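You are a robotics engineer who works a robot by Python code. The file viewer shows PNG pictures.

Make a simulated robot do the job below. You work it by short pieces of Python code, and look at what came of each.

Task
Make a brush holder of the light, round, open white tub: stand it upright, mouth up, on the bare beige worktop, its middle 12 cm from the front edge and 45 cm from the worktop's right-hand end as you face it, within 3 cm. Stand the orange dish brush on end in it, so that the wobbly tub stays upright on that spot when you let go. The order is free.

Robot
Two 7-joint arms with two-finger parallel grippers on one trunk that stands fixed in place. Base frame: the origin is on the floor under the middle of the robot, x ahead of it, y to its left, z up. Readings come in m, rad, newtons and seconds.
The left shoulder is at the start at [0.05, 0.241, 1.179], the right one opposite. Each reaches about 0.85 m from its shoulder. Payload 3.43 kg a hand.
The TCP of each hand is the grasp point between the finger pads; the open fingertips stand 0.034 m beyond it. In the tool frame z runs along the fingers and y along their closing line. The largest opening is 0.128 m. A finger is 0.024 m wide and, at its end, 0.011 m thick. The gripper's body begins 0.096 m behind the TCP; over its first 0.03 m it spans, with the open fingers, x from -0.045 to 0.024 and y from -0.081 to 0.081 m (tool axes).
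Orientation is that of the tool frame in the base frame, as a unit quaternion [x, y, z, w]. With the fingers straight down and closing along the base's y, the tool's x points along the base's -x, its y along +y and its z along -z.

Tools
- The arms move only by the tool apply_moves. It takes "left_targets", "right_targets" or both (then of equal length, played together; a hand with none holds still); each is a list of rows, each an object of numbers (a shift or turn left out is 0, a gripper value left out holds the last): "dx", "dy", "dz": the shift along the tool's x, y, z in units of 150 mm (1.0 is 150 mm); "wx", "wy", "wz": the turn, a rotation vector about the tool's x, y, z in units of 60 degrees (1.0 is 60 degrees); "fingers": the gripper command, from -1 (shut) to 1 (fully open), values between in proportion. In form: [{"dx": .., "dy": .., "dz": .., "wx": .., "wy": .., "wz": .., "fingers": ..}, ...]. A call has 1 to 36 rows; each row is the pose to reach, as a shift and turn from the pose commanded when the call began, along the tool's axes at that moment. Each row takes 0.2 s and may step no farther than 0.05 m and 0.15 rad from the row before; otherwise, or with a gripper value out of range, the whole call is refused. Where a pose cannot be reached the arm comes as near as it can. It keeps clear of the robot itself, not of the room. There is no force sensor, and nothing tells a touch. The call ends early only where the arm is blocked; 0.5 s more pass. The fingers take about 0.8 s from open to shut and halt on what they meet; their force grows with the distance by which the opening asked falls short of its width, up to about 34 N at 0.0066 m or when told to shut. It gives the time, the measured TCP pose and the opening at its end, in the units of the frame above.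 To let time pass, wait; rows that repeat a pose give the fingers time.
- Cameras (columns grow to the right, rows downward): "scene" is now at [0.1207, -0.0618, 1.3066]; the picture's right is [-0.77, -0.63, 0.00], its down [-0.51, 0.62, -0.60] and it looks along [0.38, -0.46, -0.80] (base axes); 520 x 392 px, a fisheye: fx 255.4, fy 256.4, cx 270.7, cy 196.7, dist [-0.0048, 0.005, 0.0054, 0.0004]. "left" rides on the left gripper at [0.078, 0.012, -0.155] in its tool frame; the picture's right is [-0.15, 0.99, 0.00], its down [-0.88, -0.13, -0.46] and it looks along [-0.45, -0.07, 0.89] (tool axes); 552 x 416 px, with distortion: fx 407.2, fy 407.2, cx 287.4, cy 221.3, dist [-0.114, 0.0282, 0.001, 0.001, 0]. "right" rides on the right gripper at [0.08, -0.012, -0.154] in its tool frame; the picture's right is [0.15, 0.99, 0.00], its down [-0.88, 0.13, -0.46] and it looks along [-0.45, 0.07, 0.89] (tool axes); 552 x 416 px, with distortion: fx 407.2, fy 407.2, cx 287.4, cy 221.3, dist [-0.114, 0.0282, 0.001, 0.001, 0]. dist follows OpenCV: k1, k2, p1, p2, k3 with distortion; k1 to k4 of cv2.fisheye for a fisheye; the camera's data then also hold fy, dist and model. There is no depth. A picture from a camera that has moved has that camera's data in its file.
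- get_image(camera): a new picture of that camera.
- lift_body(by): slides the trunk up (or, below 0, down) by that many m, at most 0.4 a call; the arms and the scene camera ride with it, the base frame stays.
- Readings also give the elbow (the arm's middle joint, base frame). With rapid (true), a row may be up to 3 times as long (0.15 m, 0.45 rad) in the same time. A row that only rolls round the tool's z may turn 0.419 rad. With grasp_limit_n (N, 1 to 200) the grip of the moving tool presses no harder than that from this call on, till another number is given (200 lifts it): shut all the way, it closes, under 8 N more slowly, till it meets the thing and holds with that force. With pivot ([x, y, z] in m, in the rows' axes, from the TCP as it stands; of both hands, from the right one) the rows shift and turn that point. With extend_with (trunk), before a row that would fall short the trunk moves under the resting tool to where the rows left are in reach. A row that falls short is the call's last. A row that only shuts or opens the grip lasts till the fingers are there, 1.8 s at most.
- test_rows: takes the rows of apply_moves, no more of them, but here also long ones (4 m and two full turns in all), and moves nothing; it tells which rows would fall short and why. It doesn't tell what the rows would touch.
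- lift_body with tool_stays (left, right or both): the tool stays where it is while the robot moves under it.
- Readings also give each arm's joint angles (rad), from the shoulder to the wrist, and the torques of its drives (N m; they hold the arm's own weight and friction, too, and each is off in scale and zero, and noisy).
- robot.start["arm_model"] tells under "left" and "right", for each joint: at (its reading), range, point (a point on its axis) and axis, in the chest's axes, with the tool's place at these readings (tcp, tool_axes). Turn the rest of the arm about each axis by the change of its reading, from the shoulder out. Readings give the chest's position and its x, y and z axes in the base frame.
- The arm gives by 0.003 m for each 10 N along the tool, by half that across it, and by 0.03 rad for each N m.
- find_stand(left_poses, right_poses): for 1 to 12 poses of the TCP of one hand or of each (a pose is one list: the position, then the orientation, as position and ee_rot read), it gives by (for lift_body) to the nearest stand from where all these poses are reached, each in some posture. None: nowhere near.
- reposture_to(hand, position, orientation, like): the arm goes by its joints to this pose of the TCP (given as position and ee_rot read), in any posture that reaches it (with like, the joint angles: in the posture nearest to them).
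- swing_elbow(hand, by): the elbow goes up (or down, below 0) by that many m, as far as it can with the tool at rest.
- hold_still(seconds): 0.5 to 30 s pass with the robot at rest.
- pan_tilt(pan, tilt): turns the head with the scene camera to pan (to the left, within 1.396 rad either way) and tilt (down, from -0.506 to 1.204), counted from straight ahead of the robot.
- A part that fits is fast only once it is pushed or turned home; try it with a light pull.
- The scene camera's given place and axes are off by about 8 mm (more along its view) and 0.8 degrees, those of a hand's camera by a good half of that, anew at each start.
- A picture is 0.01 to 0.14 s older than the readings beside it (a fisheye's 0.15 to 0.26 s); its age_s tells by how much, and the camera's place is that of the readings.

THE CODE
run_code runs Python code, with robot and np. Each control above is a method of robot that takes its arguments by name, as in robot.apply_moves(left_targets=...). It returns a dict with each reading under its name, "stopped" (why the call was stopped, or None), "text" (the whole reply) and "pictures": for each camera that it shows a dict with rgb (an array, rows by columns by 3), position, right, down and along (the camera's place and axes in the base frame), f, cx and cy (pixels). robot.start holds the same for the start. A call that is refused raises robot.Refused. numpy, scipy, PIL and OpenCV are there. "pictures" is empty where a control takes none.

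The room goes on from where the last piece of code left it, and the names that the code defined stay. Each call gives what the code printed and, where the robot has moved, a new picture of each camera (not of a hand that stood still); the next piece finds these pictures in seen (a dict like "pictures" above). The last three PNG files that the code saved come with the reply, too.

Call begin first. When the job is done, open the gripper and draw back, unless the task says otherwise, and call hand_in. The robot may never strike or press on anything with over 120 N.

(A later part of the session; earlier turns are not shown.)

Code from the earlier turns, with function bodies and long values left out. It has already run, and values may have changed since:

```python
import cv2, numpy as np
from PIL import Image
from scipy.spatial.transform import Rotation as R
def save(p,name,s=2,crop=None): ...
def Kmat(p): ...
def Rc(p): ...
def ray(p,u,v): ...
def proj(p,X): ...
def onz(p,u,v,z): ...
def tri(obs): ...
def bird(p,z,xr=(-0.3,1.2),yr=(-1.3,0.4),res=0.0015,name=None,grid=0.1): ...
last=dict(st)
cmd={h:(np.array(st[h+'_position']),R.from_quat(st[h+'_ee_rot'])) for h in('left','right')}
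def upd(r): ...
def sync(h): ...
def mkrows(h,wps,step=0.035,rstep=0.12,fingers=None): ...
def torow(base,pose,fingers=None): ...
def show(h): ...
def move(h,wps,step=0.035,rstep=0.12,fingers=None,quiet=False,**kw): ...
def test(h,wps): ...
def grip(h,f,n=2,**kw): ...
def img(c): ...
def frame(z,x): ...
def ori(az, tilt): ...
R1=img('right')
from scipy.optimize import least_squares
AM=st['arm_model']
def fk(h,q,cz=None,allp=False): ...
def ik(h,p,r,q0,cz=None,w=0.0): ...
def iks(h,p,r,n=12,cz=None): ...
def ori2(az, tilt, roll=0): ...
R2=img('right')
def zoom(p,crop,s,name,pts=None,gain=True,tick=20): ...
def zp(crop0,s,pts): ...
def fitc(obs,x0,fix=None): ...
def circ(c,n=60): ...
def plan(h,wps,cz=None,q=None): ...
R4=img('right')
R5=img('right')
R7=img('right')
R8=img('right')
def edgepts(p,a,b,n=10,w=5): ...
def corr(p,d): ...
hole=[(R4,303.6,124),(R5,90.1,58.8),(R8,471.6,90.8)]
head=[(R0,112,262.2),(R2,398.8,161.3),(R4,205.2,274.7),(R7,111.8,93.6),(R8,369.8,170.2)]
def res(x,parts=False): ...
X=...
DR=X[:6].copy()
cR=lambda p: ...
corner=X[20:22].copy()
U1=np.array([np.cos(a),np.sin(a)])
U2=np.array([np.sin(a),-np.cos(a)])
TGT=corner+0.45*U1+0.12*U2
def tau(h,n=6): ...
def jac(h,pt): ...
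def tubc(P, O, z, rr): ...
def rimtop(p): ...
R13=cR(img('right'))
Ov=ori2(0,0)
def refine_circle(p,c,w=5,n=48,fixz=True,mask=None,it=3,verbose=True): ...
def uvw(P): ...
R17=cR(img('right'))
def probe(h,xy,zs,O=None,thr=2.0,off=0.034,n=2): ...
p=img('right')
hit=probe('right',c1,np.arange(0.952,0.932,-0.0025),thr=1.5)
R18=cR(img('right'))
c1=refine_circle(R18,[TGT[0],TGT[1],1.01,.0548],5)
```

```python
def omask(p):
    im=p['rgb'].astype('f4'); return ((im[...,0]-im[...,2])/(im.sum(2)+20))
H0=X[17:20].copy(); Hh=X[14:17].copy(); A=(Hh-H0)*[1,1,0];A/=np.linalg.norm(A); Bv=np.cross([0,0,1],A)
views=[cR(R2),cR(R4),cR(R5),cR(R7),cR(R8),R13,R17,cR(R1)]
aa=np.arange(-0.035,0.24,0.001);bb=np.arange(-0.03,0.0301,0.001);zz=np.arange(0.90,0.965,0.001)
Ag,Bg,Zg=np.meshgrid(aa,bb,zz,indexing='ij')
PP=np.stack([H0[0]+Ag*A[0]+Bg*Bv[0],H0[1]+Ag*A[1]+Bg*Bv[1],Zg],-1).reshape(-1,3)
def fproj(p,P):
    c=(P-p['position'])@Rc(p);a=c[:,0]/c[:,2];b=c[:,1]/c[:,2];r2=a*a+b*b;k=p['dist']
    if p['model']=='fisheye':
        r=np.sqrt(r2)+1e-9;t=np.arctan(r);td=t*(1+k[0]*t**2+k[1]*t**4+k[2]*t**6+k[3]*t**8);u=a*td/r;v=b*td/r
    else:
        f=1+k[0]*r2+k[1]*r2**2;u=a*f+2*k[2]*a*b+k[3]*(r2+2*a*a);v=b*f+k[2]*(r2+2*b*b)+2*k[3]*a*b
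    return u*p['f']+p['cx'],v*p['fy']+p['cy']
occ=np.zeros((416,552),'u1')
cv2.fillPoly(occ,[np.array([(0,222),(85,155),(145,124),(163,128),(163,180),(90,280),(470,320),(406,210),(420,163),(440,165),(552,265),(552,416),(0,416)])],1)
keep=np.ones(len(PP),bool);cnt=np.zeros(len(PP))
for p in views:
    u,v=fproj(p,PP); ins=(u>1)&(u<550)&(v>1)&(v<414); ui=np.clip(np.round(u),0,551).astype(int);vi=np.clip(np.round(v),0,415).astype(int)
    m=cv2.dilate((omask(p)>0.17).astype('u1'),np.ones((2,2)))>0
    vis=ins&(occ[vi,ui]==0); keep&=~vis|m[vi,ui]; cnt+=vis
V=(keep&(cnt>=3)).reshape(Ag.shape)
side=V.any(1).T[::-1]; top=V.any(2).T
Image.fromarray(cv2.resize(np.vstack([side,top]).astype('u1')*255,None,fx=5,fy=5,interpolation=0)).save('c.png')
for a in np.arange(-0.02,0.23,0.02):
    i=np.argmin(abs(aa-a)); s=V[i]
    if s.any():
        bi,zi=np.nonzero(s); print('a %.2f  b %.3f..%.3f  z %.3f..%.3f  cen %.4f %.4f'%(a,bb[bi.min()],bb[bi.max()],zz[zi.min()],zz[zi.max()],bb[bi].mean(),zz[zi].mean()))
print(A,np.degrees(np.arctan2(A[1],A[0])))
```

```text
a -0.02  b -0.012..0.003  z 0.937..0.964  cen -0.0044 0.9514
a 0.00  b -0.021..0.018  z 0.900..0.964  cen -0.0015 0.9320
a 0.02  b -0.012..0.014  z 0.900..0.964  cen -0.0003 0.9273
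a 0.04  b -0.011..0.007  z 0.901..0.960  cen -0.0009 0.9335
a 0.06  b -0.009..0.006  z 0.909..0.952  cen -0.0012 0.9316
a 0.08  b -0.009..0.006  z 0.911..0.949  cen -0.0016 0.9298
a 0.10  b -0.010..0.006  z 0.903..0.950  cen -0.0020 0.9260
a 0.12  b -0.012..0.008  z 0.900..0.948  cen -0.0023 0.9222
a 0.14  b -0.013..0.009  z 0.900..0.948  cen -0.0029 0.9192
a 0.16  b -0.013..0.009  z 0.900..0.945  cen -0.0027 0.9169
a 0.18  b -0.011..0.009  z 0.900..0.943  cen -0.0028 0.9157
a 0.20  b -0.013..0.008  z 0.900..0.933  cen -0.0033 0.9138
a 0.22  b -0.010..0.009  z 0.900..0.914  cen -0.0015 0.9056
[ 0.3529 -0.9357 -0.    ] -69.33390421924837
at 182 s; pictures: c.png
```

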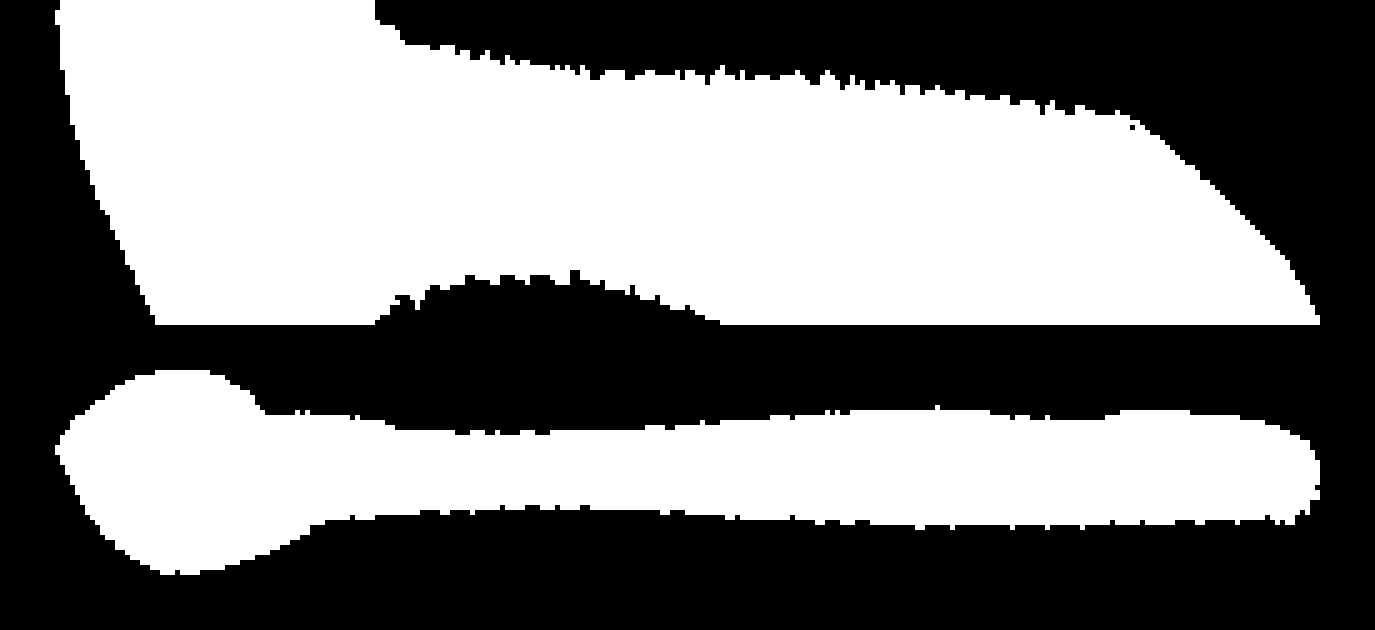

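```python
def W(u,v,z): return np.r_[corner+u*U1+v*U2,z]
azA=np.degrees(np.arctan2(A[1],A[0]))
O1=ori(azA,10); g1=np.r_[H0[:2]+0.08*A[:2]-0.0016*Bv[:2],0.929]; G1=g1-0.014*O1.apply([0,0,1]); print(G1)
azH=20; hd=np.array([np.cos(np.radians(azH)),np.sin(np.radians(azH)),0])
tail=W(0.64,0.04,0.929); g2=tail+hd*(0.222-0.08); O2=ori(azH-180,10); G2=g2-0.014*O2.apply([0,0,1]); print(G2,uvw(tail+hd*0.222))
wpa=[((0.42,-0.52,1.13),ori2(55,0)),((0.46,-0.58,1.13),ori(azA,10)),(G1+[0,0,0.08],O1),(G1,O1)]
wpb=[(G1+[0,0,0.06],O1),((0.50,-0.57,1.08),O1),((0.55,-0.38,1.08),ori(-120,10)),(G2+[0,0,0.08],O2),(G2,O2)]
q=plan('right',wpa+wpb); test('right',wpa+wpb)
O3=ori(azH,42); G3=tail+hd*0.07; G3[2]=0.937
print('regrasp');iks('right',G3,O3,6)
print('final');iks('right',W(0.45-0.085,0.12,1.057),ori2(45,84),6)
```

```text
[ 0.5334 -0.6363  0.9428]
[ 0.6071 -0.2426  0.9428] [0.8415 0.1332]
[-0.15  2.27  0.02  1.56 -0.87  1.43 -0.23] e0.000 m0.30 elb [ 0.1  -0.48  1.37] wr [ 0.4  -0.49  1.34]
[-0.19  2.24  0.08  1.5  -0.9   1.48 -0.49] e0.000 m0.32 elb [ 0.11 -0.48  1.36] wr [ 0.41 -0.5   1.35]
[-0.23  2.23  0.13  1.43 -0.92  1.53 -0.75] e0.000 m0.34 elb [ 0.11 -0.49  1.36] wr [ 0.41 -0.51  1.36]
[-0.28  2.22  0.19  1.36 -0.94  1.57 -1.02] e0.000 m0.35 elb [ 0.12 -0.49  1.35] wr [ 0.42 -0.52  1.37]
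[-0.34  2.22  0.23  1.3  -0.98  1.57 -1.28] e0.000 m0.34 elb [ 0.13 -0.48  1.35] wr [ 0.43 -0.52  1.37]
[-0.39  2.23  0.27  1.25 -1.03  1.57 -1.54] e0.000 m0.34 elb [ 0.14 -0.48  1.35] wr [ 0.44 -0.53  1.37]
[-0.42  2.22  0.3   1.21 -1.08  1.55 -1.8 ] e0.000 m0.34 elb [ 0.15 -0.48  1.35] wr [ 0.44 -0.53  1.36]
[-0.46  2.21  0.32  1.17 -1.12  1.52 -2.06] e0.000 m0.35 elb [ 0.15 -0.49  1.34] wr [ 0.45 -0.54  1.36]
[-0.63  2.23  0.36  1.05 -1.09  1.44 -2.13] e0.000 m0.34 elb [ 0.18 -0.48  1.32] wr [ 0.47 -0.56  1.33]
[-0.83  2.26  0.41  0.87 -1.02  1.38 -2.22] e0.000 m0.30 elb [ 0.21 -0.47  1.3 ] wr [ 0.49 -0.58  1.29]
[-1.08  2.33  0.49  0.6  -0.93  1.37 -2.34] e0.000 m0.07 elb [ 0.25 -0.46  1.27] wr [ 0.52 -0.6   1.26]
[-1.13  2.3   0.49  0.65 -0.93  1.28 -2.32] e0.000 m0.02 elb [ 0.25 -0.47  1.25] wr [ 0.52 -0.6   1.22]
[-1.15  2.44  0.02  0.68 -0.43  1.1  -2.43] e0.002 m0.00 elb [ 0.27 -0.44  1.26] wr [ 0.52 -0.6   1.18]
[-1.1   2.45  0.01  0.66 -0.43  1.16 -2.44] e0.000 m0.05 elb [ 0.27 -0.44  1.27] wr [ 0.52 -0.6   1.21]
[-1.05  2.46  0.    0.63 -0.44  1.23 -2.45] e0.000 m0.10 elb [ 0.27 -0.44  1.28] wr [ 0.52 -0.6   1.24]
[-0.8   2.5  -0.1   0.92 -0.49  1.18 -2.35] e0.000 m0.07 elb [ 0.24 -0.43  1.34] wr [ 0.5  -0.56  1.27]
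[-0.62  2.56 -0.15  1.1  -0.51  1.18 -2.27] e0.000 m0.01 elb [ 0.22 -0.41  1.38] wr [ 0.49 -0.53  1.31]
[-0.64  2.57  0.02  1.15 -0.66  1.25 -1.88] e0.000 m0.00 elb [ 0.22 -0.41  1.37] wr [ 0.51 -0.48  1.31]
[-0.7   2.57  0.22  1.15 -0.78  1.34 -1.5 ] e0.000 m0.00 elb [ 0.23 -0.41  1.37] wr [ 0.53 -0.43  1.31]
[-0.8   2.57  0.45  1.12 -0.89  1.47 -1.15] e0.000 m0.00 elb [ 0.25 -0.4   1.35] wr [ 0.55 -0.39  1.31]
[-0.94  2.57  0.76  1.05 -1.04  1.61 -0.81] e0.000 m0.00 elb [ 0.28 -0.4   1.32] wr [ 0.57 -0.34  1.31]
[-1.15  2.57  1.13  1.01 -1.25  1.72 -0.47] e0.034 m0.00 elb [ 0.3  -0.39  1.28] wr [ 0.59 -0.31  1.29]
[-1.15  2.57  1.11  1.11 -1.19  1.6  -0.14] e0.151 m0.00 elb [ 0.3  -0.39  1.28] wr [ 0.58 -0.28  1.28]
[-1.15  2.57  1.09  1.19 -1.14  1.45  0.16] e0.271 m0.00 elb [ 0.3  -0.4   1.28] wr [ 0.57 -0.26  1.26]
[-1.15  2.57  0.97  1.24 -1.1   1.32  0.16] e0.286 m0.00 elb [ 0.3  -0.4   1.28] wr [ 0.57 -0.27  1.22]
[-1.15  2.57  0.87  1.3  -1.07  1.19  0.16] e0.316 m0.00 elb [ 0.3  -0.4   1.27] wr [ 0.56 -0.27  1.19]
right hand would fall short: row 18, 19, 20, 21 (row 18: joint 1, 2 at its end (1 is at the shoulder); short by 0.013 m and 0.052 rad; another posture of the arm reaches the last pose; with extend_with the robot looks for a place from which the rows are in reach)
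regrasp
[-0.84  2.25  0.38  2.04  0.8  -0.36  1.29] m 0.32 elbow [ 0.211  -0.4779  1.2981]
[ 0.41  0.8  -0.28  2.04  0.83 -1.34  0.22] m 0.48 elbow [ 0.1547 -0.4596  0.9831]
[-0.84  2.24  0.39  2.04  0.8  -0.37  1.28] m 0.31 elbow [ 0.2104 -0.4791  1.2965]
final
[ 1.06  1.95 -1.66  1.41  0.29  1.39 -2.07] m 0.61 elbow [-0.0351 -0.5364  1.2232]
[-0.49  0.88  1.08  1.41 -0.79  1.6  -1.29] m 0.41 elbow [-0.0288 -0.4913  1.0111]
[-0.39  0.85  1.09  1.41  2.26 -1.66  1.9 ] m 0.35 elbow [-0.0149 -0.4848  0.9961]
[ 2.66  1.01  2.06  1.41 -2.03 -1.84  0.55] m 0.17 elbow [ 0.1287 -0.5126  1.3066]
at 182 s; pictures: scene
```

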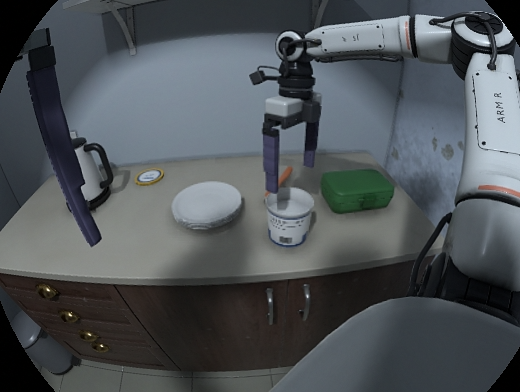

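```python
def swivel(h,p,r,q0,cz=None,zs=np.arange(1.0,1.4,0.04)):
    lo,hi=np.array(AM[h]['range']).T; Rt=r.as_matrix(); q=np.clip(q0,lo+1e-3,hi-1e-3)
    for ez in zs[::-1]:
        def f(x):
            P,O,J=fk(h,x,cz,True)
            return np.r_[(P-p)*5,R.from_matrix(Rt.T@O).as_rotvec(),(J[3][2]-ez)*0.5,0.002*(x-q)]
        s=least_squares(f,q,bounds=(lo,hi),max_nfev=60); q=s.x
        print('%.2f'%ez,np.round(q,2),'e %.3f m %.2f'%(np.linalg.norm(s.fun[:6]),np.min(np.minimum(q-lo,hi-q))),np.round(fk(h,q,cz,True)[2][3],2))
for cz in (1.178,1.10):
    print('pick',cz);swivel('right',G1,O1,np.array([-1.1,2.45,0,.66,-.43,1.16,-2.44]),cz,np.arange(cz-.14,cz+.12,.04))
    print('set',cz);swivel('right',G2,O2,np.array([-1.1,2.45,1,.86,-1.2,1.5,0.2]),cz,np.arange(cz-.14,cz+.12,.04))
```

```text
pick 1.178
1.28 [-1.15  2.49 -0.13  0.69 -0.24  1.08 -2.49] e 0.004 m 0.00 [ 0.28 -0.43  1.26]
1.24 [-1.15  2.41  0.11  0.68 -0.53  1.11 -2.4 ] e 0.004 m 0.00 [ 0.27 -0.45  1.25]
1.20 [-1.15  2.37  0.21  0.69 -0.64  1.12 -2.36] e 0.007 m 0.00 [ 0.26 -0.45  1.25]
1.16 [-1.15  2.35  0.26  0.7  -0.7   1.13 -2.35] e 0.010 m 0.00 [ 0.26 -0.46  1.25]
1.12 [-1.15  2.34  0.3   0.71 -0.74  1.13 -2.33] e 0.012 m 0.00 [ 0.26 -0.46  1.25]
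1.08 [-1.15  2.33  0.33  0.72 -0.78  1.14 -2.32] e 0.014 m 0.00 [ 0.26 -0.46  1.25]
1.04 [-1.15  2.32  0.35  0.72 -0.81  1.14 -2.31] e 0.016 m 0.00 [ 0.25 -0.46  1.25]
set 1.178
1.28 [-1.15  2.57  0.87  1.3  -1.07  1.19  0.16] e 0.317 m 0.00 [ 0.3  -0.4   1.28]
1.24 [-1.15  2.57  0.87  1.3  -1.07  1.19  0.16] e 0.317 m 0.00 [ 0.3  -0.4   1.28]
1.20 [-1.15  2.57  0.87  1.3  -1.07  1.19  0.16] e 0.317 m 0.00 [ 0.3  -0.4   1.28]
1.16 [-1.15  2.57  0.87  1.3  -1.07  1.19  0.16] e 0.317 m 0.00 [ 0.3  -0.4   1.28]
1.12 [-1.15  2.57  0.87  1.3  -1.07  1.19  0.16] e 0.317 m 0.00 [ 0.3  -0.4   1.28]
1.08 [-1.15  2.57  0.87  1.3  -1.07  1.19  0.16] e 0.317 m 0.00 [ 0.3  -0.4   1.28]
1.04 [-1.15  2.57  0.87  1.3  -1.07  1.19  0.16] e 0.317 m 0.00 [ 0.3  -0.4   1.28]
pick 1.1
1.20 [-1.04  2.41  0.19  0.61 -0.64  1.3  -2.4 ] e 0.000 m 0.11 [ 0.26 -0.45  1.2 ]
1.16 [-1.15  2.26  0.8   0.61 -1.19  1.43 -2.3 ] e 0.000 m 0.00 [ 0.25 -0.47  1.17]
1.12 [-1.15  2.26  0.81  0.62 -1.2   1.43 -2.3 ] e 0.002 m 0.00 [ 0.25 -0.47  1.17]
1.08 [-1.15  2.25  0.82  0.62 -1.22  1.43 -2.29] e 0.004 m 0.00 [ 0.24 -0.47  1.17]
1.04 [-1.15  2.25  0.83  0.63 -1.23  1.43 -2.29] e 0.005 m 0.00 [ 0.24 -0.47  1.17]
1.00 [-1.15  2.24  0.84  0.64 -1.23  1.43 -2.28] e 0.007 m 0.00 [ 0.24 -0.47  1.17]
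0.96 [-1.15  2.24  0.85  0.64 -1.24  1.43 -2.28] e 0.009 m 0.00 [ 0.24 -0.48  1.17]
set 1.1
1.20 [-1.15  2.57  1.08  1.19 -1.14  1.44  0.16] e 0.272 m 0.00 [ 0.3 -0.4  1.2]
1.16 [-1.15  2.57  1.08  1.19 -1.14  1.44  0.16] e 0.272 m 0.00 [ 0.3 -0.4  1.2]
1.12 [-1.15  2.57  1.08  1.19 -1.14  1.44  0.16] e 0.272 m 0.00 [ 0.3 -0.4  1.2]
1.08 [-1.15  2.57  1.08  1.19 -1.14  1.44  0.16] e 0.272 m 0.00 [ 0.3 -0.4  1.2]
1.04 [-1.15  2.57  1.08  1.19 -1.14  1.44  0.16] e 0.272 m 0.00 [ 0.3 -0.4  1.2]
1.00 [-1.15  2.57  1.08  1.19 -1.14  1.44  0.16] e 0.272 m 0.00 [ 0.3 -0.4  1.2]
0.96 [-1.15  2.57  1.08  1.19 -1.14  1.44  0.16] e 0.272 m 0.00 [ 0.3 -0.4  1.2]
at 182 s; pictures: none, as the robot has not moved
```

```python
print('pick');swivel('right',G1,O1,np.array([2.0,0.88,-2.3,.66,-1.2,1.4,-2.3]),None,np.arange(1.10,1.26,.04))
print('set');swivel('right',G2,O2,np.array([1.8,0.4,-1.8,.86,-1.2,1.5,0.2]),None,np.arange(1.06,1.26,.04))
Pm=np.array([0.42,-0.47,1.17])
print('mid');swivel('right',Pm,O1,np.array([2.4,0.85,-2.2,1.2,-1.3,1.6,-2]),None,np.arange(1.18,1.36,.04))
```

```text
pick
1.22 [ 1.85  0.91 -2.34  0.67 -1.17  1.27 -2.26] e 0.000 m 0.23 [ 0.25 -0.48  1.22]
1.18 [ 1.59  0.98 -1.64  0.67 -1.66  1.44 -2.23] e 0.000 m 0.56 [ 0.24 -0.49  1.18]
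1.14 [ 1.32  0.93 -0.93  0.67 -2.14  1.6  -2.29] e 0.000 m 0.41 [ 0.24 -0.48  1.14]
1.10 [ 1.15  0.73 -0.11  0.67 -2.85  1.75 -2.48] e 0.000 m 0.01 [ 0.27 -0.45  1.1 ]
set
1.22 [ 1.75  0.2  -2.28  0.58 -0.92  1.55 -0.1 ] e 0.000 m 0.29 [ 0.35 -0.29  1.22]
1.18 [ 1.58  0.26 -1.63  0.58 -1.52  1.72 -0.03] e 0.000 m 0.28 [ 0.35 -0.3   1.18]
1.14 [ 1.41  0.22 -1.    0.58 -2.12  1.9  -0.08] e 0.000 m 0.11 [ 0.35 -0.29  1.14]
1.10 [ 1.3   0.1  -0.41  0.59 -2.74  2.01 -0.22] e 0.001 m 0.00 [ 0.35 -0.26  1.11]
1.06 [ 1.3   0.1  -0.43  0.6  -2.73  2.01 -0.21] e 0.004 m 0.00 [ 0.35 -0.26  1.11]
mid
1.34 [ 2.83  1.01 -2.57  1.56 -1.21  1.74 -1.67] e 0.000 m 0.00 [ 0.12 -0.5   1.34]
1.30 [ 2.62  1.12 -2.23  1.56 -1.35  1.89 -1.63] e 0.000 m 0.12 [ 0.14 -0.51  1.3 ]
1.26 [ 2.36  1.18 -1.87  1.56 -1.46  2.01 -1.61] e 0.001 m 0.00 [ 0.15 -0.52  1.27]
1.22 [ 2.35  1.18 -1.86  1.56 -1.47  2.01 -1.61] e 0.004 m 0.00 [ 0.15 -0.52  1.27]
1.18 [ 2.35  1.18 -1.85  1.57 -1.47  2.01 -1.61] e 0.007 m 0.00 [ 0.15 -0.52  1.27]
at 182 s; pictures: none, as the robot has not moved
```

```python
Pm=np.array([0.46,-0.53,1.15])
move('right',[((0.40,-0.485,1.15),Ov),((0.43,-0.50,1.15),ori2(55,0)),(Pm,O1)],rstep=0.14)
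qt,e,m=ik('right',Pm,O1,np.array([2.4,0.95,-2.2,1.2,-1.3,1.7,-1.8]));print(qt,e,m)
q0=np.array(last['right_joint angles'])
for s in np.linspace(0,1,7):
    P,O,J=fk('right',q0+(qt-q0)*s,None,True);print(np.round(P,2),np.round(O[:,2],2),np.round(J[3],2),np.round(uvw(P),2))
```

```text
right pos [ 0.4597 -0.5297  1.1508] rot [ 0.565  0.82  -0.051  0.071] gap 0.1278 
  q [-0.422, 2.238, 0.403, 1.288, -1.129, 1.578, -1.927] elbow [0.1496, -0.481, 1.3498] chest 1.1788 
  tau [9.38, 10.04, 5.28, -3.1, -0.3, -0.07, 0.06]
[ 2.4908  1.0782 -2.2537  1.2962 -1.4084  1.7858 -1.8541] 3.4909449324253624e-06 0.2212945940938773
[ 0.46 -0.53  1.15] [ 0.06 -0.16 -0.98] [ 0.15 -0.48  1.35] [0.46 0.2 ]
[ 0.36 -0.63  1.14] [ 0.09 -0.08 -0.99] [ 0.06 -0.52  1.32] [0.32 0.21]
[ 0.32 -0.65  1.07] [ 0.12  0.1  -0.99] [ 0.03 -0.54  1.25] [0.28 0.19]
[ 0.34 -0.61  1.  ] [ 0.1   0.27 -0.96] [ 0.05 -0.55  1.19] [0.33 0.18]
[ 0.4  -0.55  1.  ] [ 0.04  0.29 -0.96] [ 0.1  -0.55  1.18] [0.41 0.17]
[ 0.45 -0.52  1.05] [ 0.02  0.13 -0.99] [ 0.15 -0.53  1.22] [0.47 0.18]
[ 0.46 -0.53  1.15] [ 0.06 -0.16 -0.98] [ 0.16 -0.51  1.3 ] [0.46 0.2 ]
at 186 s; pictures: scene, right
```

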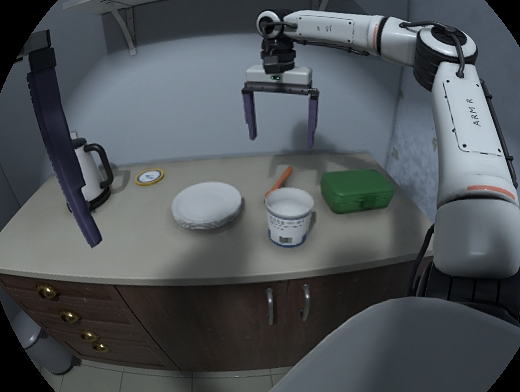

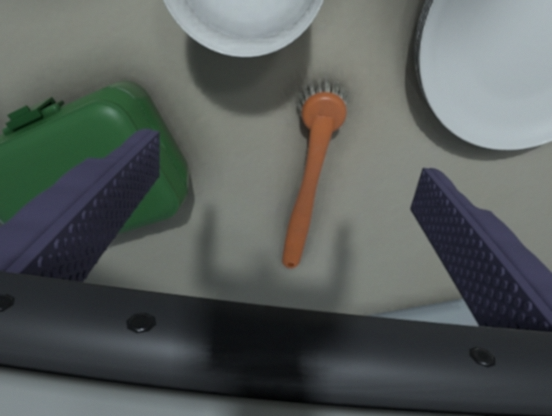

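```python
R19=cR(img('right'))
zoom(R19,(240,60,400,290),4,'r.png',pts=proj(R19,[H0,Hh,g1]))
Pm=np.array([0.47,-0.50,1.27]); Om=ori(-50,30)
move('right',[(Pm,Om)])
qt,e,m=ik('right',Pm,Om,np.array([2.4,0.95,-2.1,1.2,-1.3,1.7,-1.8]));print(qt,e,m)
q0=np.array(last['right_joint angles'])
zmin=9
for s in np.linspace(0,1,7):
    P,O,J=fk('right',q0+(qt-q0)*s,None,True);print(np.round(P,2),np.round(O[:,2],2),np.round(J[3],2),np.round(uvw(P),2));zmin=min(zmin,P[2])
if zmin>1.09:
    try:
        r=upd(robot.reposture_to(hand='right',position=Pm.tolist(),orientation=Om.as_quat().tolist(),like=qt.tolist())); print(r['stopped']); show('right')
    except robot.Refused as ex: print('refused',ex)
```

```text
right pos [ 0.4703 -0.5002  1.2699] rot [ 0.407  0.876 -0.111  0.234] gap 0.1278 
  q [-0.187, 2.337, 0.454, 1.442, -1.286, 1.546, -2.103] elbow [0.1098, -0.4563, 1.3942] chest 1.1788 
  tau [7.93, 8.99, 5.4, -3.92, -0.45, -0.14, 0.04]
[ 2.661   1.0082 -2.1352  1.4463 -1.5961  1.821  -2.0606] 5.94051122715663e-06 0.18615594929413448
[ 0.47 -0.5   1.27] [ 0.32 -0.38 -0.87] [ 0.11 -0.46  1.39] [0.49 0.19]
[ 0.37 -0.62  1.24] [ 0.3  -0.31 -0.9 ] [ 0.02 -0.51  1.34] [0.33 0.2 ]
[ 0.33 -0.65  1.15] [ 0.31 -0.1  -0.95] [ 0.   -0.54  1.26] [0.29 0.2 ]
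[ 0.38 -0.61  1.09] [ 0.3   0.08 -0.95] [ 0.04 -0.55  1.2 ] [0.35 0.2 ]
[ 0.44 -0.54  1.09] [ 0.27  0.11 -0.96] [ 0.1  -0.55  1.19] [0.44 0.2 ]
[ 0.48 -0.5   1.16] [ 0.28 -0.06 -0.96] [ 0.15 -0.53  1.25] [0.5  0.19]
[ 0.47 -0.5   1.27] [ 0.32 -0.38 -0.87] [ 0.14 -0.49  1.33] [0.49 0.19]
at 187 s; pictures: scene, right, r.png
```

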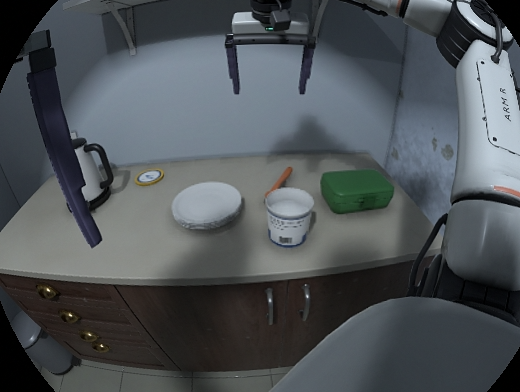

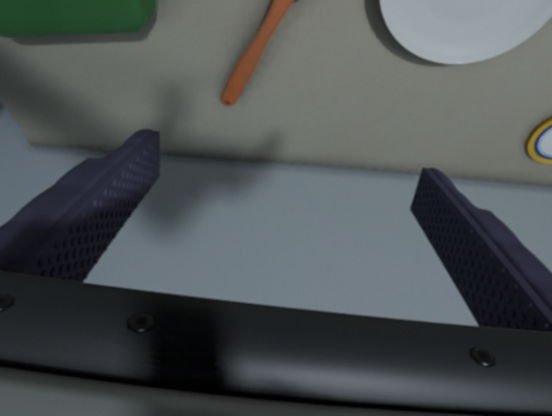

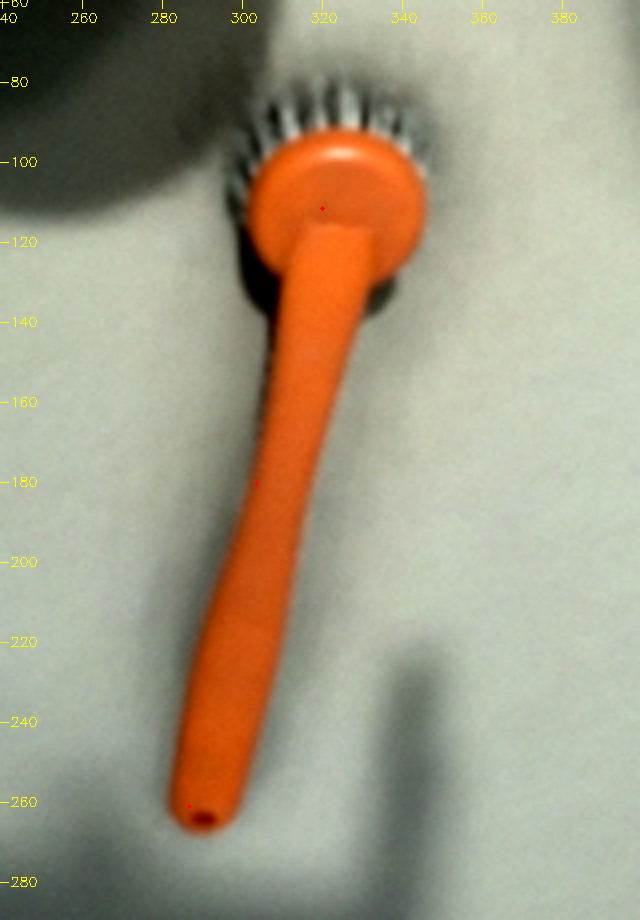

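```python
R20r=img('right')
try:
    r=upd(robot.reposture_to(hand='right',position=Pm.tolist(),orientation=Om.as_quat().tolist(),like=qt.tolist())); print(r['stopped']); show('right')
except robot.Refused as ex: print('refused',ex)
def uncorr(p,d):
    q=dict(p); M=Rc(p)@R.from_rotvec(d[3:6]).as_matrix().T; q['right'],q['down'],q['along']=M.T; q['position']=p['position']-M@d[:3]; return q
def darkspot(p,u,v,r=4):
    g=p['rgb'][v-r:v+r+1,u-r:u+r+1,0].astype(float); m=omask(p)[v-r:v+r+1,u-r:u+r+1]>0.15
    w=np.clip(np.median(g[m])*0.85-g,0,None)*m; yy,xx=np.mgrid[-r:r+1,-r:r+1]
    return u+(w*xx).sum()/w.sum(),v+(w*yy).sum()/w.sum()
print(darkspot(R19,290,264),darkspot(R20r,227,102,3))
R19r=uncorr(R19,DR);R13r=uncorr(R13,DR)
hole=hole[:3]+[(R19r,*darkspot(R19,290,264)),(R20r,*darkspot(R20r,227,102,3))]
head=head[:5]+[(R19r,323.8,111),(R13r,371.2,107.5)]
for WT in (0.0,0.5):
    s=least_squares(res,X,x_scale=0.01); X2=s.x
    print('WT',WT,'d',X2[:3],np.degrees(X2[3:6]),'\nrim',X2[6:10],'plate',X2[10:14],'\nhole',X2[14:17],'head',X2[17:20],'\ncorner',X2[20:23],np.degrees(X2[23]))
    rr=res(X2,True);print({k:round(float(np.sqrt(np.mean(v**2))),2) for k,v in rr.items()},rr['hole'],rr['head'])
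```

```text
refused it found no way there; nothing moved
code45:11: RuntimeWarning: invalid value encountered in scalar divide
  return u+(w*xx).sum()/w.sum(),v+(w*yy).sum()/w.sum()
(np.float64(290.9824046920821), np.float64(264.14369501466274)) (np.float64(nan), np.float64(nan))
Traceback (most recent call last):
  File "code45", line 17, in <module>
    s=least_squares(res,X,x_scale=0.01); X2=s.x
ValueError: Residuals are not finite in the initial point.
at 187 s; pictures: scene
```

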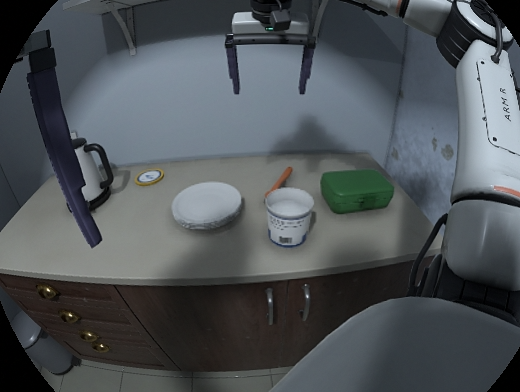

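```python
hole=hole[:3]+[(R19r,290.4,264.1)]
for WT in (0.0,0.5):
    s=least_squares(res,X,x_scale=0.01); X2=s.x
    print('WT',WT,'d',X2[:3],np.degrees(X2[3:6]),'\nrim',X2[6:10],'plate',X2[10:14],'\nhole',X2[14:17],'head',X2[17:20],'\ncorner',X2[20:23],np.degrees(X2[23]))
    rr=res(X2,True);print({k:round(float(np.sqrt(np.mean(v**2))),2) for k,v in rr.items()},rr['hole'],rr['head'])
Pm=np.array([0.50,-0.46,1.16]); Om=ori(-10,45)
q=plan('right',[(Pm,Om)])
swivel('right',Pm,Om,q,None,np.arange(1.18,1.36,.04))
```

```text
WT 0.0 d [0.     0.0089 0.0035] [-0.7868 -0.0157  0.2212] 
rim [ 0.627  -0.4173  1.0356  0.0544] plate [ 0.6264 -0.4167  0.9439  0.099 ] 
hole [ 0.5858 -0.7651  0.9109] head [ 0.509  -0.5636  0.9313] 
corner [-0.0111 -0.7162  0.8997] 44.89879511119194
{'rim': 0.71, 'pl': 1.1, 'hole': 1.69, 'head': 1.1, 'front': 0.51, 'right': 0.95, 'tip': 0.0, 'prior': 0.44} [ 0.1469 -2.108  -2.4273 -0.7217 -0.4152  1.9426 -2.283  -1.6832] [-0.4498 -0.9949 -0.296  -1.0201 -0.2968 -1.1441 -1.1324  0.6803 -0.4361
  0.4624 -2.9759  0.461  -0.8289 -1.2133]
WT 0.5 d [-0.0011  0.007   0.0042] [-1.0017  0.0998  0.2579] 
rim [ 0.6274 -0.4172  1.0352  0.0543] plate [ 0.6261 -0.4167  0.9443  0.0987] 
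hole [ 0.5858 -0.7654  0.91  ] head [ 0.5091 -0.5636  0.9308] 
corner [-0.0108 -0.7161  0.8996] 44.87903125635707
{'rim': 0.84, 'pl': 1.12, 'hole': 1.83, 'head': 1.01, 'front': 0.5, 'right': 0.93, 'tip': 1.13, 'prior': 0.42} [ 0.3688 -2.0494 -2.7597 -0.9845 -0.4061  1.8844 -2.3966 -2.1087] [-0.5919 -1.0498 -0.1785 -1.2125 -0.1192 -0.6752 -1.6023  0.7412 -0.398
  0.5558 -2.4703  0.5686 -0.4583 -0.7471]
[-0.11  2.18  0.43  1.68 -1.42  1.39 -2.16] e0.000 m0.39 elb [ 0.09 -0.49  1.36] wr [ 0.37 -0.41  1.43]
[-0.04  2.    0.38  1.85 -1.56  1.26 -2.27] e0.000 m0.56 elb [ 0.07 -0.52  1.31] wr [ 0.35 -0.42  1.38]
[ 0.03  1.78  0.32  1.96 -1.7   1.17 -2.47] e0.000 m0.54 elb [ 0.07 -0.54  1.25] wr [ 0.34 -0.43  1.33]
1.34 [ 0.16  2.12 -0.04  1.96 -1.49  0.82 -2.45] e 0.000 m 0.45 [ 0.04 -0.51  1.34]
1.30 [ 0.15  1.96  0.08  1.96 -1.59  0.98 -2.45] e 0.000 m 0.55 [ 0.05 -0.53  1.3 ]
1.26 [ 0.07  1.82  0.26  1.96 -1.69  1.14 -2.46] e 0.000 m 0.54 [ 0.06 -0.54  1.26]
1.22 [-0.33  1.69  0.76  1.96 -1.77  1.28 -2.49] e 0.000 m 0.52 [ 0.08 -0.55  1.22]
1.18 [-1.15  1.65  1.63  1.96 -1.82  1.37 -2.51] e 0.001 m 0.00 [ 0.09 -0.55  1.2 ]
at 187 s; pictures: none, as the robot has not moved
```

```python
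X=X2.copy(); DR=X[:6].copy(); ZT=X[22]; corner=X[20:22].copy(); a=X[23]
U1=np.array([np.cos(a),np.sin(a)]);U2=np.array([np.sin(a),-np.cos(a)]); TGT=corner+0.45*U1+0.12*U2; print(TGT)
H0=X[17:20].copy(); Hh=X[14:17].copy(); A=(Hh-H0)*[1,1,0];A/=np.linalg.norm(A); Bv=np.cross([0,0,1],A)
move('right',[(Pm,Om)])
r=upd(robot.swing_elbow(hand='right',by=1.215-last['right_elbow'][2])); print(r['stopped']); show('right')
qt,e,m=ik('right',Pm,Om,np.array([2.1,1.5,-1.65,1.96,-1.8,1.37,-2.5]));print(qt,e,m)
q0=np.array(last['right_joint angles']);zmin=9
for s in np.linspace(0,1,7):
    P,O,J=fk('right',q0+(qt-q0)*s,None,True);print(np.round(P,2),np.round(O[:,2],2),np.round(J[3],2),np.round(uvw(P),2));zmin=min(zmin,P[2])
if zmin>1.09:
    try:
        r=upd(robot.reposture_to(hand='right',position=Pm.tolist(),orientation=Om.as_quat().tolist(),like=qt.tolist())); print(r['stopped']); show('right')
    except robot.Refused as ex: print('refused',ex)
```

```text
[ 0.3927 -0.4836]
right pos [ 0.4998 -0.46    1.1599] rot [ 0.081  0.92  -0.034  0.382] gap 0.1278 
  q [0.056, 1.805, 0.279, 1.96, -1.695, 1.147, -2.461] elbow [0.0643, -0.5407, 1.2567] chest 1.1789 
  tau [5.88, 10.93, 6.83, -2.34, -0.44, -0.41, 0.08]
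None
right pos [ 0.4993 -0.4603  1.1599] rot [ 0.082  0.92  -0.034  0.381] gap 0.1278 
  q [-0.375, 1.688, 0.815, 1.953, -1.77, 1.3, -2.487] elbow [0.0784, -0.5458, 1.2178] chest 1.1756 
  tau [7.1, 10.12, 6.51, -1.33, -0.57, -0.61, 0.07]
[ 2.1173  1.4855 -1.634   1.9529 -1.8128  1.3654 -2.5063] 1.6731668020089352e-07 0.49570393985216565
[ 0.5  -0.46  1.16] [ 0.7  -0.13 -0.71] [ 0.08 -0.55  1.22] [0.54 0.18]
[ 0.49 -0.48  1.16] [ 0.69 -0.15 -0.71] [ 0.07 -0.55  1.21] [0.52 0.19]
[ 0.48 -0.49  1.15] [ 0.69 -0.15 -0.71] [ 0.06 -0.55  1.2 ] [0.51 0.19]
[ 0.48 -0.49  1.15] [ 0.69 -0.13 -0.71] [ 0.06 -0.55  1.19] [0.51 0.19]
[ 0.49 -0.48  1.14] [ 0.69 -0.1  -0.72] [ 0.07 -0.55  1.18] [0.52 0.18]
[ 0.5  -0.47  1.15] [ 0.69 -0.1  -0.71] [ 0.08 -0.55  1.19] [0.54 0.18]
[ 0.5  -0.46  1.16] [ 0.7  -0.12 -0.71] [ 0.09 -0.55  1.2 ] [0.54 0.18]
None
right pos [ 0.5004 -0.4607  1.1586] rot [ 0.08   0.921 -0.032  0.381] gap 0.1278 
  q [1.637, 1.489, -1.147, 1.96, -1.84, 1.384, -2.517] elbow [0.0932, -0.5462, 1.1917] chest 1.1818 
  tau [7.02, -0.28, 6.8, -1.03, -0.53, -0.72, 0.01]
at 196 s; pictures: scene, right
```

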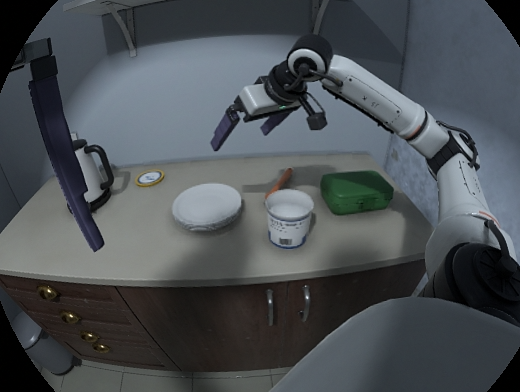

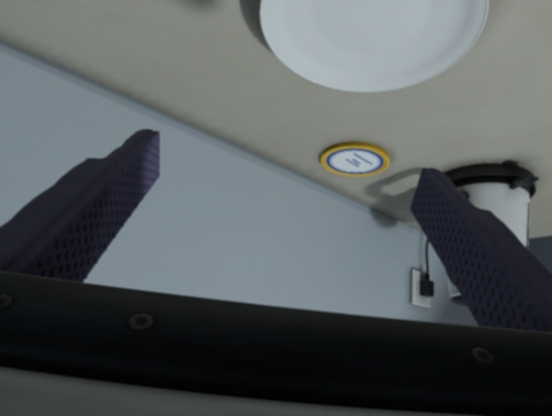

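```python
azA=np.degrees(np.arctan2(A[1],A[0]))
O1=ori(azA,10); g1=np.r_[H0[:2]+0.08*A[:2]+0.0*Bv[:2],0.927]; z1=O1.apply([0,0,1]); G1=g1-0.014*z1; print(G1)
cmd['right']=(Pm,Om)
grip('right',-0.22,n=3,grasp_limit_n=200)
wp=[((0.51,-0.57,1.09),ori(azA,20)),(G1-0.07*z1,O1)]
plan('right',wp+[(G1,O1)]);test('right',wp+[(G1,O1)])
move('right',wp)
R21=cR(img('right'));zoom(R21,(150,0,430,320),3,'r.png',pts=proj(R21,[H0,Hh,g1]))
```

```text
[ 0.5367 -0.6361  0.9408]
gap 0.0502 None
[ 1.64  1.42 -1.16  1.89 -1.9   1.52 -2.35] e0.000 m0.49 elb [ 0.11 -0.54  1.19] wr [ 0.36 -0.43  1.33]
[ 1.64  1.35 -1.18  1.78 -1.95  1.63 -2.21] e0.000 m0.38 elb [ 0.13 -0.54  1.19] wr [ 0.38 -0.44  1.32]
[ 1.65  1.28 -1.2   1.64 -1.98  1.72 -2.09] e0.000 m0.28 elb [ 0.16 -0.53  1.19] wr [ 0.42 -0.45  1.32]
[ 1.65  1.2  -1.22  1.47 -2.    1.8  -1.99] e0.000 m0.21 elb [ 0.18 -0.52  1.2 ] wr [ 0.45 -0.47  1.32]
[ 1.65  1.11 -1.25  1.25 -2.02  1.86 -1.92] e0.000 m0.15 elb [ 0.2  -0.51  1.2 ] wr [ 0.48 -0.49  1.31]
[ 1.6   1.08 -1.25  1.04 -1.98  1.76 -2.05] e0.000 m0.24 elb [ 0.21 -0.5   1.19] wr [ 0.5  -0.54  1.28]
[ 1.57  0.97 -1.25  0.72 -1.96  1.67 -2.23] e0.000 m0.34 elb [ 0.24 -0.49  1.19] wr [ 0.52 -0.59  1.24]
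[ 1.5   0.97 -1.25  0.69 -1.94  1.6  -2.24] e0.000 m0.41 elb [ 0.24 -0.49  1.17] wr [ 0.52 -0.59  1.21]
[ 1.43  0.95 -1.25  0.64 -1.92  1.52 -2.26] e0.000 m0.49 elb [ 0.24 -0.48  1.16] wr [ 0.52 -0.6   1.17]
every row is in reach
right pos [ 0.5302 -0.626   1.0094] rot [ 0.566  0.82  -0.05   0.069] gap 0.0502 
  q [1.555, 0.974, -1.218, 0.723, -1.974, 1.682, -2.238] elbow [0.2399, -0.486, 1.1844] chest 1.1795 
  tau [13.17, 0.19, 3.92, 1.24, -0.3, 0.06, 0.0]
at 201 s; pictures: scene, right, r.png
```

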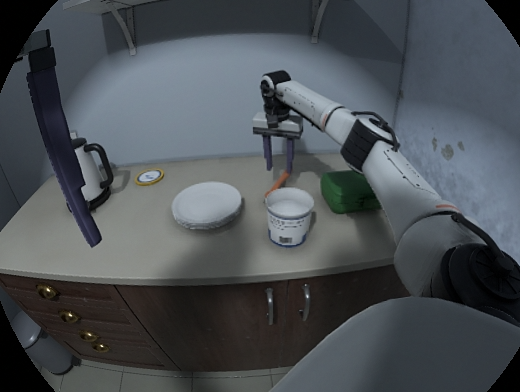

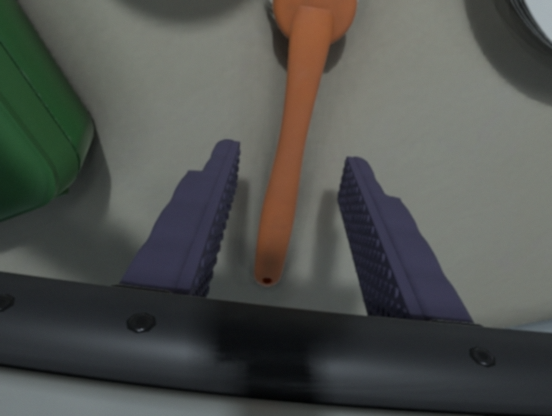

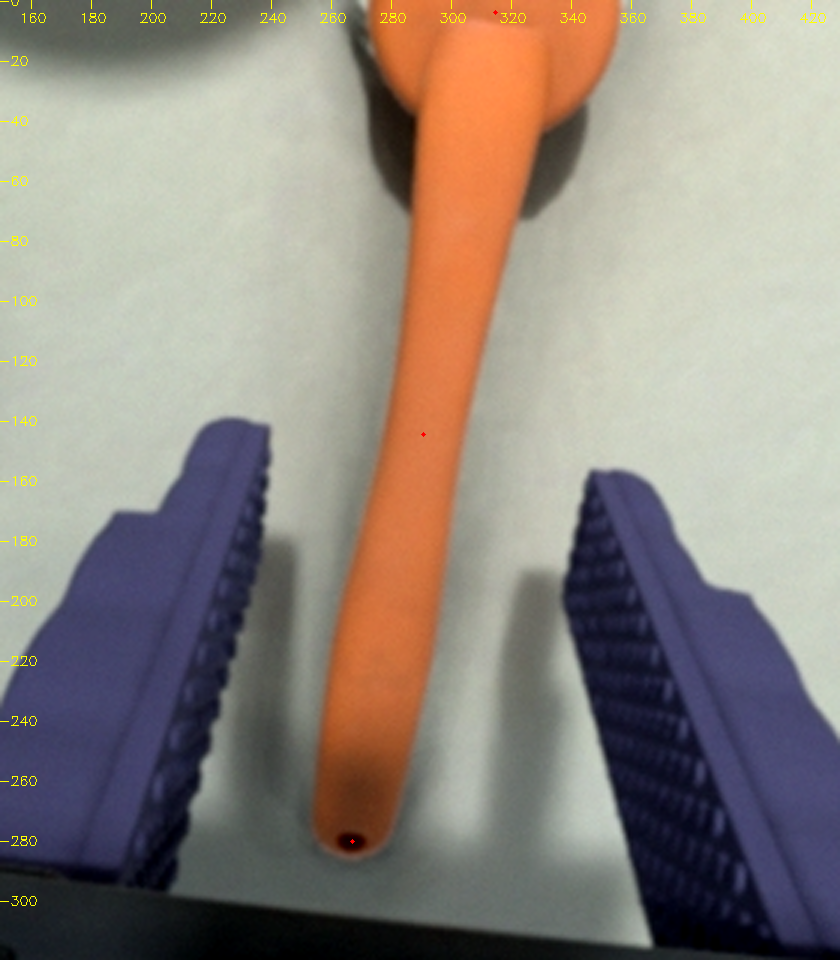

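```python
G1=g1-0.017*z1
move('right',[(G1,O1)],step=0.012)
R22=cR(img('right'))
for i in range(5):
    g=last['right_finger_gap']; grip('right',-1,n=3,grasp_limit_n=20)
    if abs(g-last['right_finger_gap'])<0.0005: break
R23=cR(img('right'))
assert 0.008<last['right_finger_gap']<0.022
move('right',[(G1+[-0.003,0.005,0.05],O1)],step=0.01)
R24=cR(img('right'))
Image.fromarray(np.hstack([zoom(p,(190,0,400,330),2,None) for p in (R22,R23,R24)])).save('r.png')
zoom(img('scene'),(220,110,360,260),6,'s.png')
```

```text
right pos [ 0.5357 -0.6347  0.9423] rot [ 0.565  0.821 -0.05   0.069] gap 0.0502 
  q [1.429, 0.949, -1.222, 0.644, -1.943, 1.536, -2.265] elbow [0.2442, -0.4829, 1.1579] chest 1.1795 
  tau [12.77, 2.42, 3.99, 1.46, -0.14, -0.09, 0.08]
gap 0.0167 None
gap 0.0167 None
right pos [ 0.5328 -0.6313  0.9941] rot [ 0.565  0.821 -0.05   0.069] gap 0.0167 
  q [1.532, 0.962, -1.225, 0.681, -1.969, 1.642, -2.258] elbow [0.2447, -0.4869, 1.1794] chest 1.1795 
  tau [13.78, 0.75, 4.26, 1.83, -0.22, 0.04, 0.12]
at 207 s; pictures: scene, right, r.png, s.png
```

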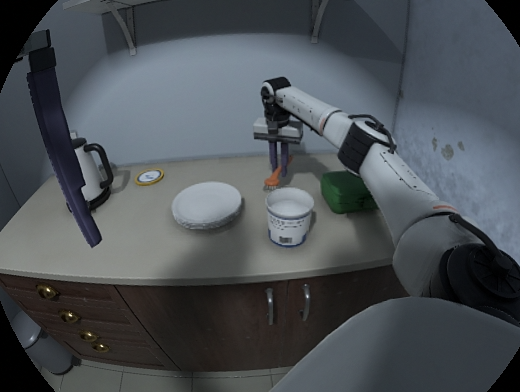

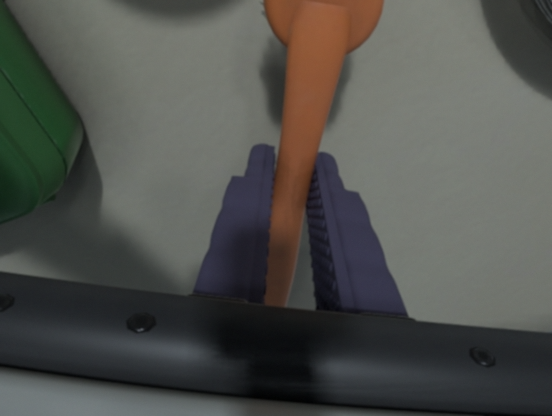

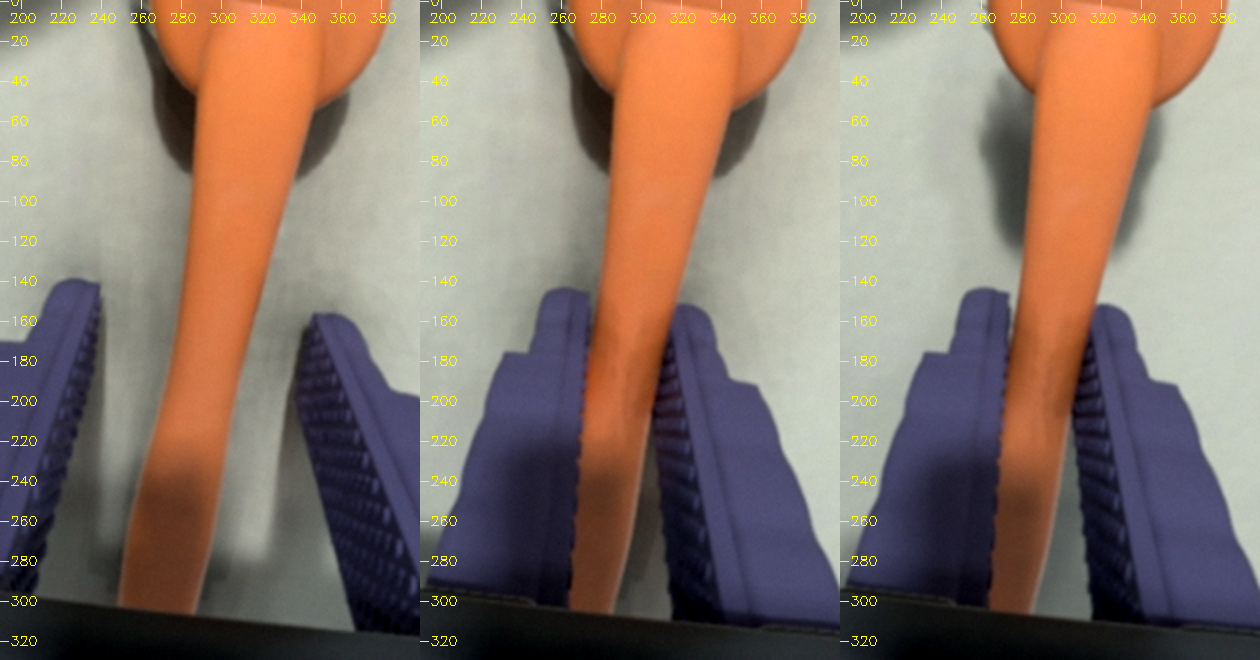

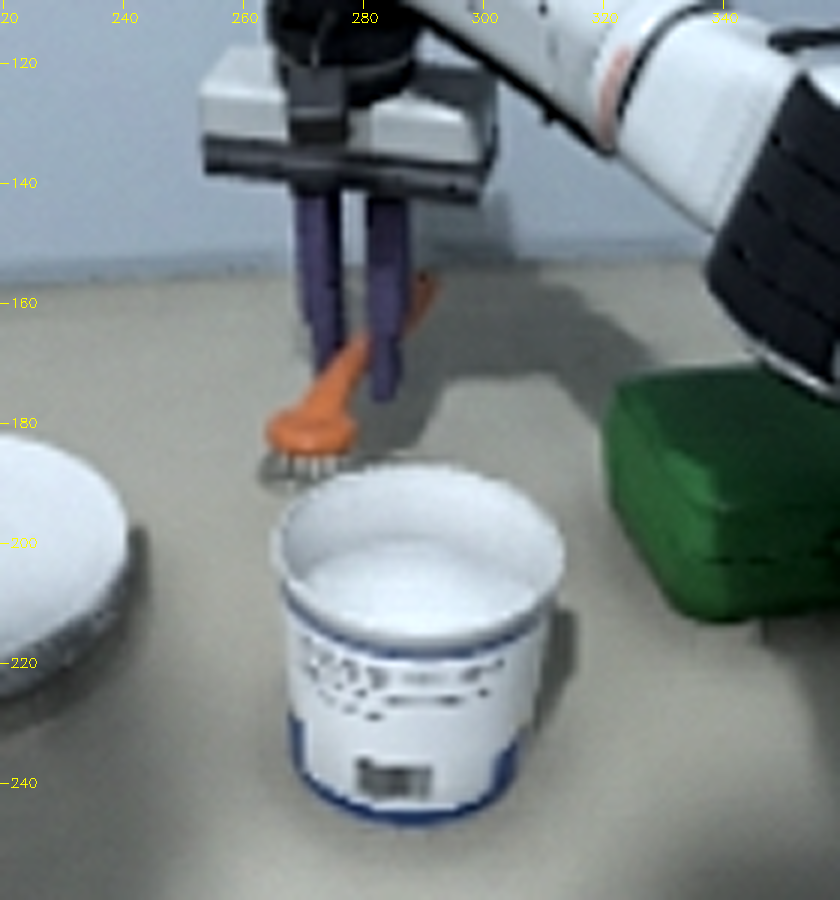

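```python
azH=20; hd=np.array([np.cos(np.radians(azH)),np.sin(np.radians(azH)),0])
tail=W(0.63,0.04,0.927); g2=tail+hd*(0.222-0.08); O2=ori(azH-180,10); G2=g2-0.017*O2.apply([0,0,1]); print(G2)
wp=[((0.51,-0.58,1.08),ori(azA,14)),((0.57,-0.42,1.08),ori(-110,0)),((0.60,-0.27,1.07),ori(-160,-8)),(G2+[0,0,0.06],ori(-160,2))]
plan('right',wp+[(G2+[0,0,0.02],O2),(G2,O2)]);test('right',wp+[(G2+[0,0,0.02],O2),(G2,O2)])
```

```text
[ 0.6    -0.2503  0.9437]
[ 1.57  1.05 -1.21  0.94 -1.97  1.75 -2.12] e0.000 m0.25 elb [ 0.22 -0.5   1.19] wr [ 0.5  -0.56  1.27]
[ 1.63  1.08 -1.2   1.11 -1.98  1.87 -2.02] e0.000 m0.14 elb [ 0.21 -0.51  1.2 ] wr [ 0.49 -0.53  1.31]
[ 1.63  0.99 -1.18  1.06 -1.96  1.92 -1.78] e0.000 m0.08 elb [ 0.24 -0.49  1.2 ] wr [ 0.51 -0.5   1.31]
[ 1.63  0.9  -1.16  1.01 -1.93  1.96 -1.55] e0.000 m0.05 elb [ 0.26 -0.47  1.2 ] wr [ 0.53 -0.47  1.31]
[ 1.63  0.81 -1.13  0.95 -1.9   1.98 -1.33] e0.000 m0.03 elb [ 0.28 -0.45  1.2 ] wr [ 0.55 -0.45  1.32]
[ 1.62  0.73 -1.1   0.9  -1.87  1.99 -1.1 ] e0.000 m0.02 elb [ 0.29 -0.43  1.2 ] wr [ 0.57 -0.42  1.32]
[ 1.59  0.7  -1.06  0.98 -1.85  1.97 -0.78] e0.000 m0.04 elb [ 0.3  -0.43  1.19] wr [ 0.57 -0.39  1.31]
[ 1.56  0.66 -1.03  1.04 -1.85  1.95 -0.47] e0.000 m0.06 elb [ 0.3  -0.42  1.19] wr [ 0.57 -0.35  1.31]
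[ 1.53  0.62 -1.01  1.1  -1.86  1.92 -0.16] e0.000 m0.08 elb [ 0.31 -0.41  1.18] wr [ 0.57 -0.32  1.31]
[ 1.51  0.56 -0.99  1.14 -1.89  1.9   0.13] e0.000 m0.11 elb [ 0.32 -0.39  1.17] wr [ 0.57 -0.28  1.3 ]
[ 1.49  0.5  -1.04  1.06 -1.9   1.9   0.12] e0.000 m0.10 elb [ 0.33 -0.37  1.17] wr [ 0.59 -0.26  1.27]
[ 1.46  0.43 -1.08  0.95 -1.92  1.9   0.09] e0.000 m0.10 elb [ 0.34 -0.35  1.16] wr [ 0.61 -0.25  1.24]
[ 1.46  0.3  -1.14  0.67 -1.95  1.91 -0.02] e0.000 m0.10 elb [ 0.35 -0.31  1.16] wr [ 0.64 -0.24  1.2 ]
[ 1.43  0.3  -1.15  0.68 -1.96  1.87 -0.02] e0.000 m0.13 elb [ 0.35 -0.31  1.15] wr [ 0.64 -0.24  1.18]
every row is in reach
at 207 s; pictures: scene
```

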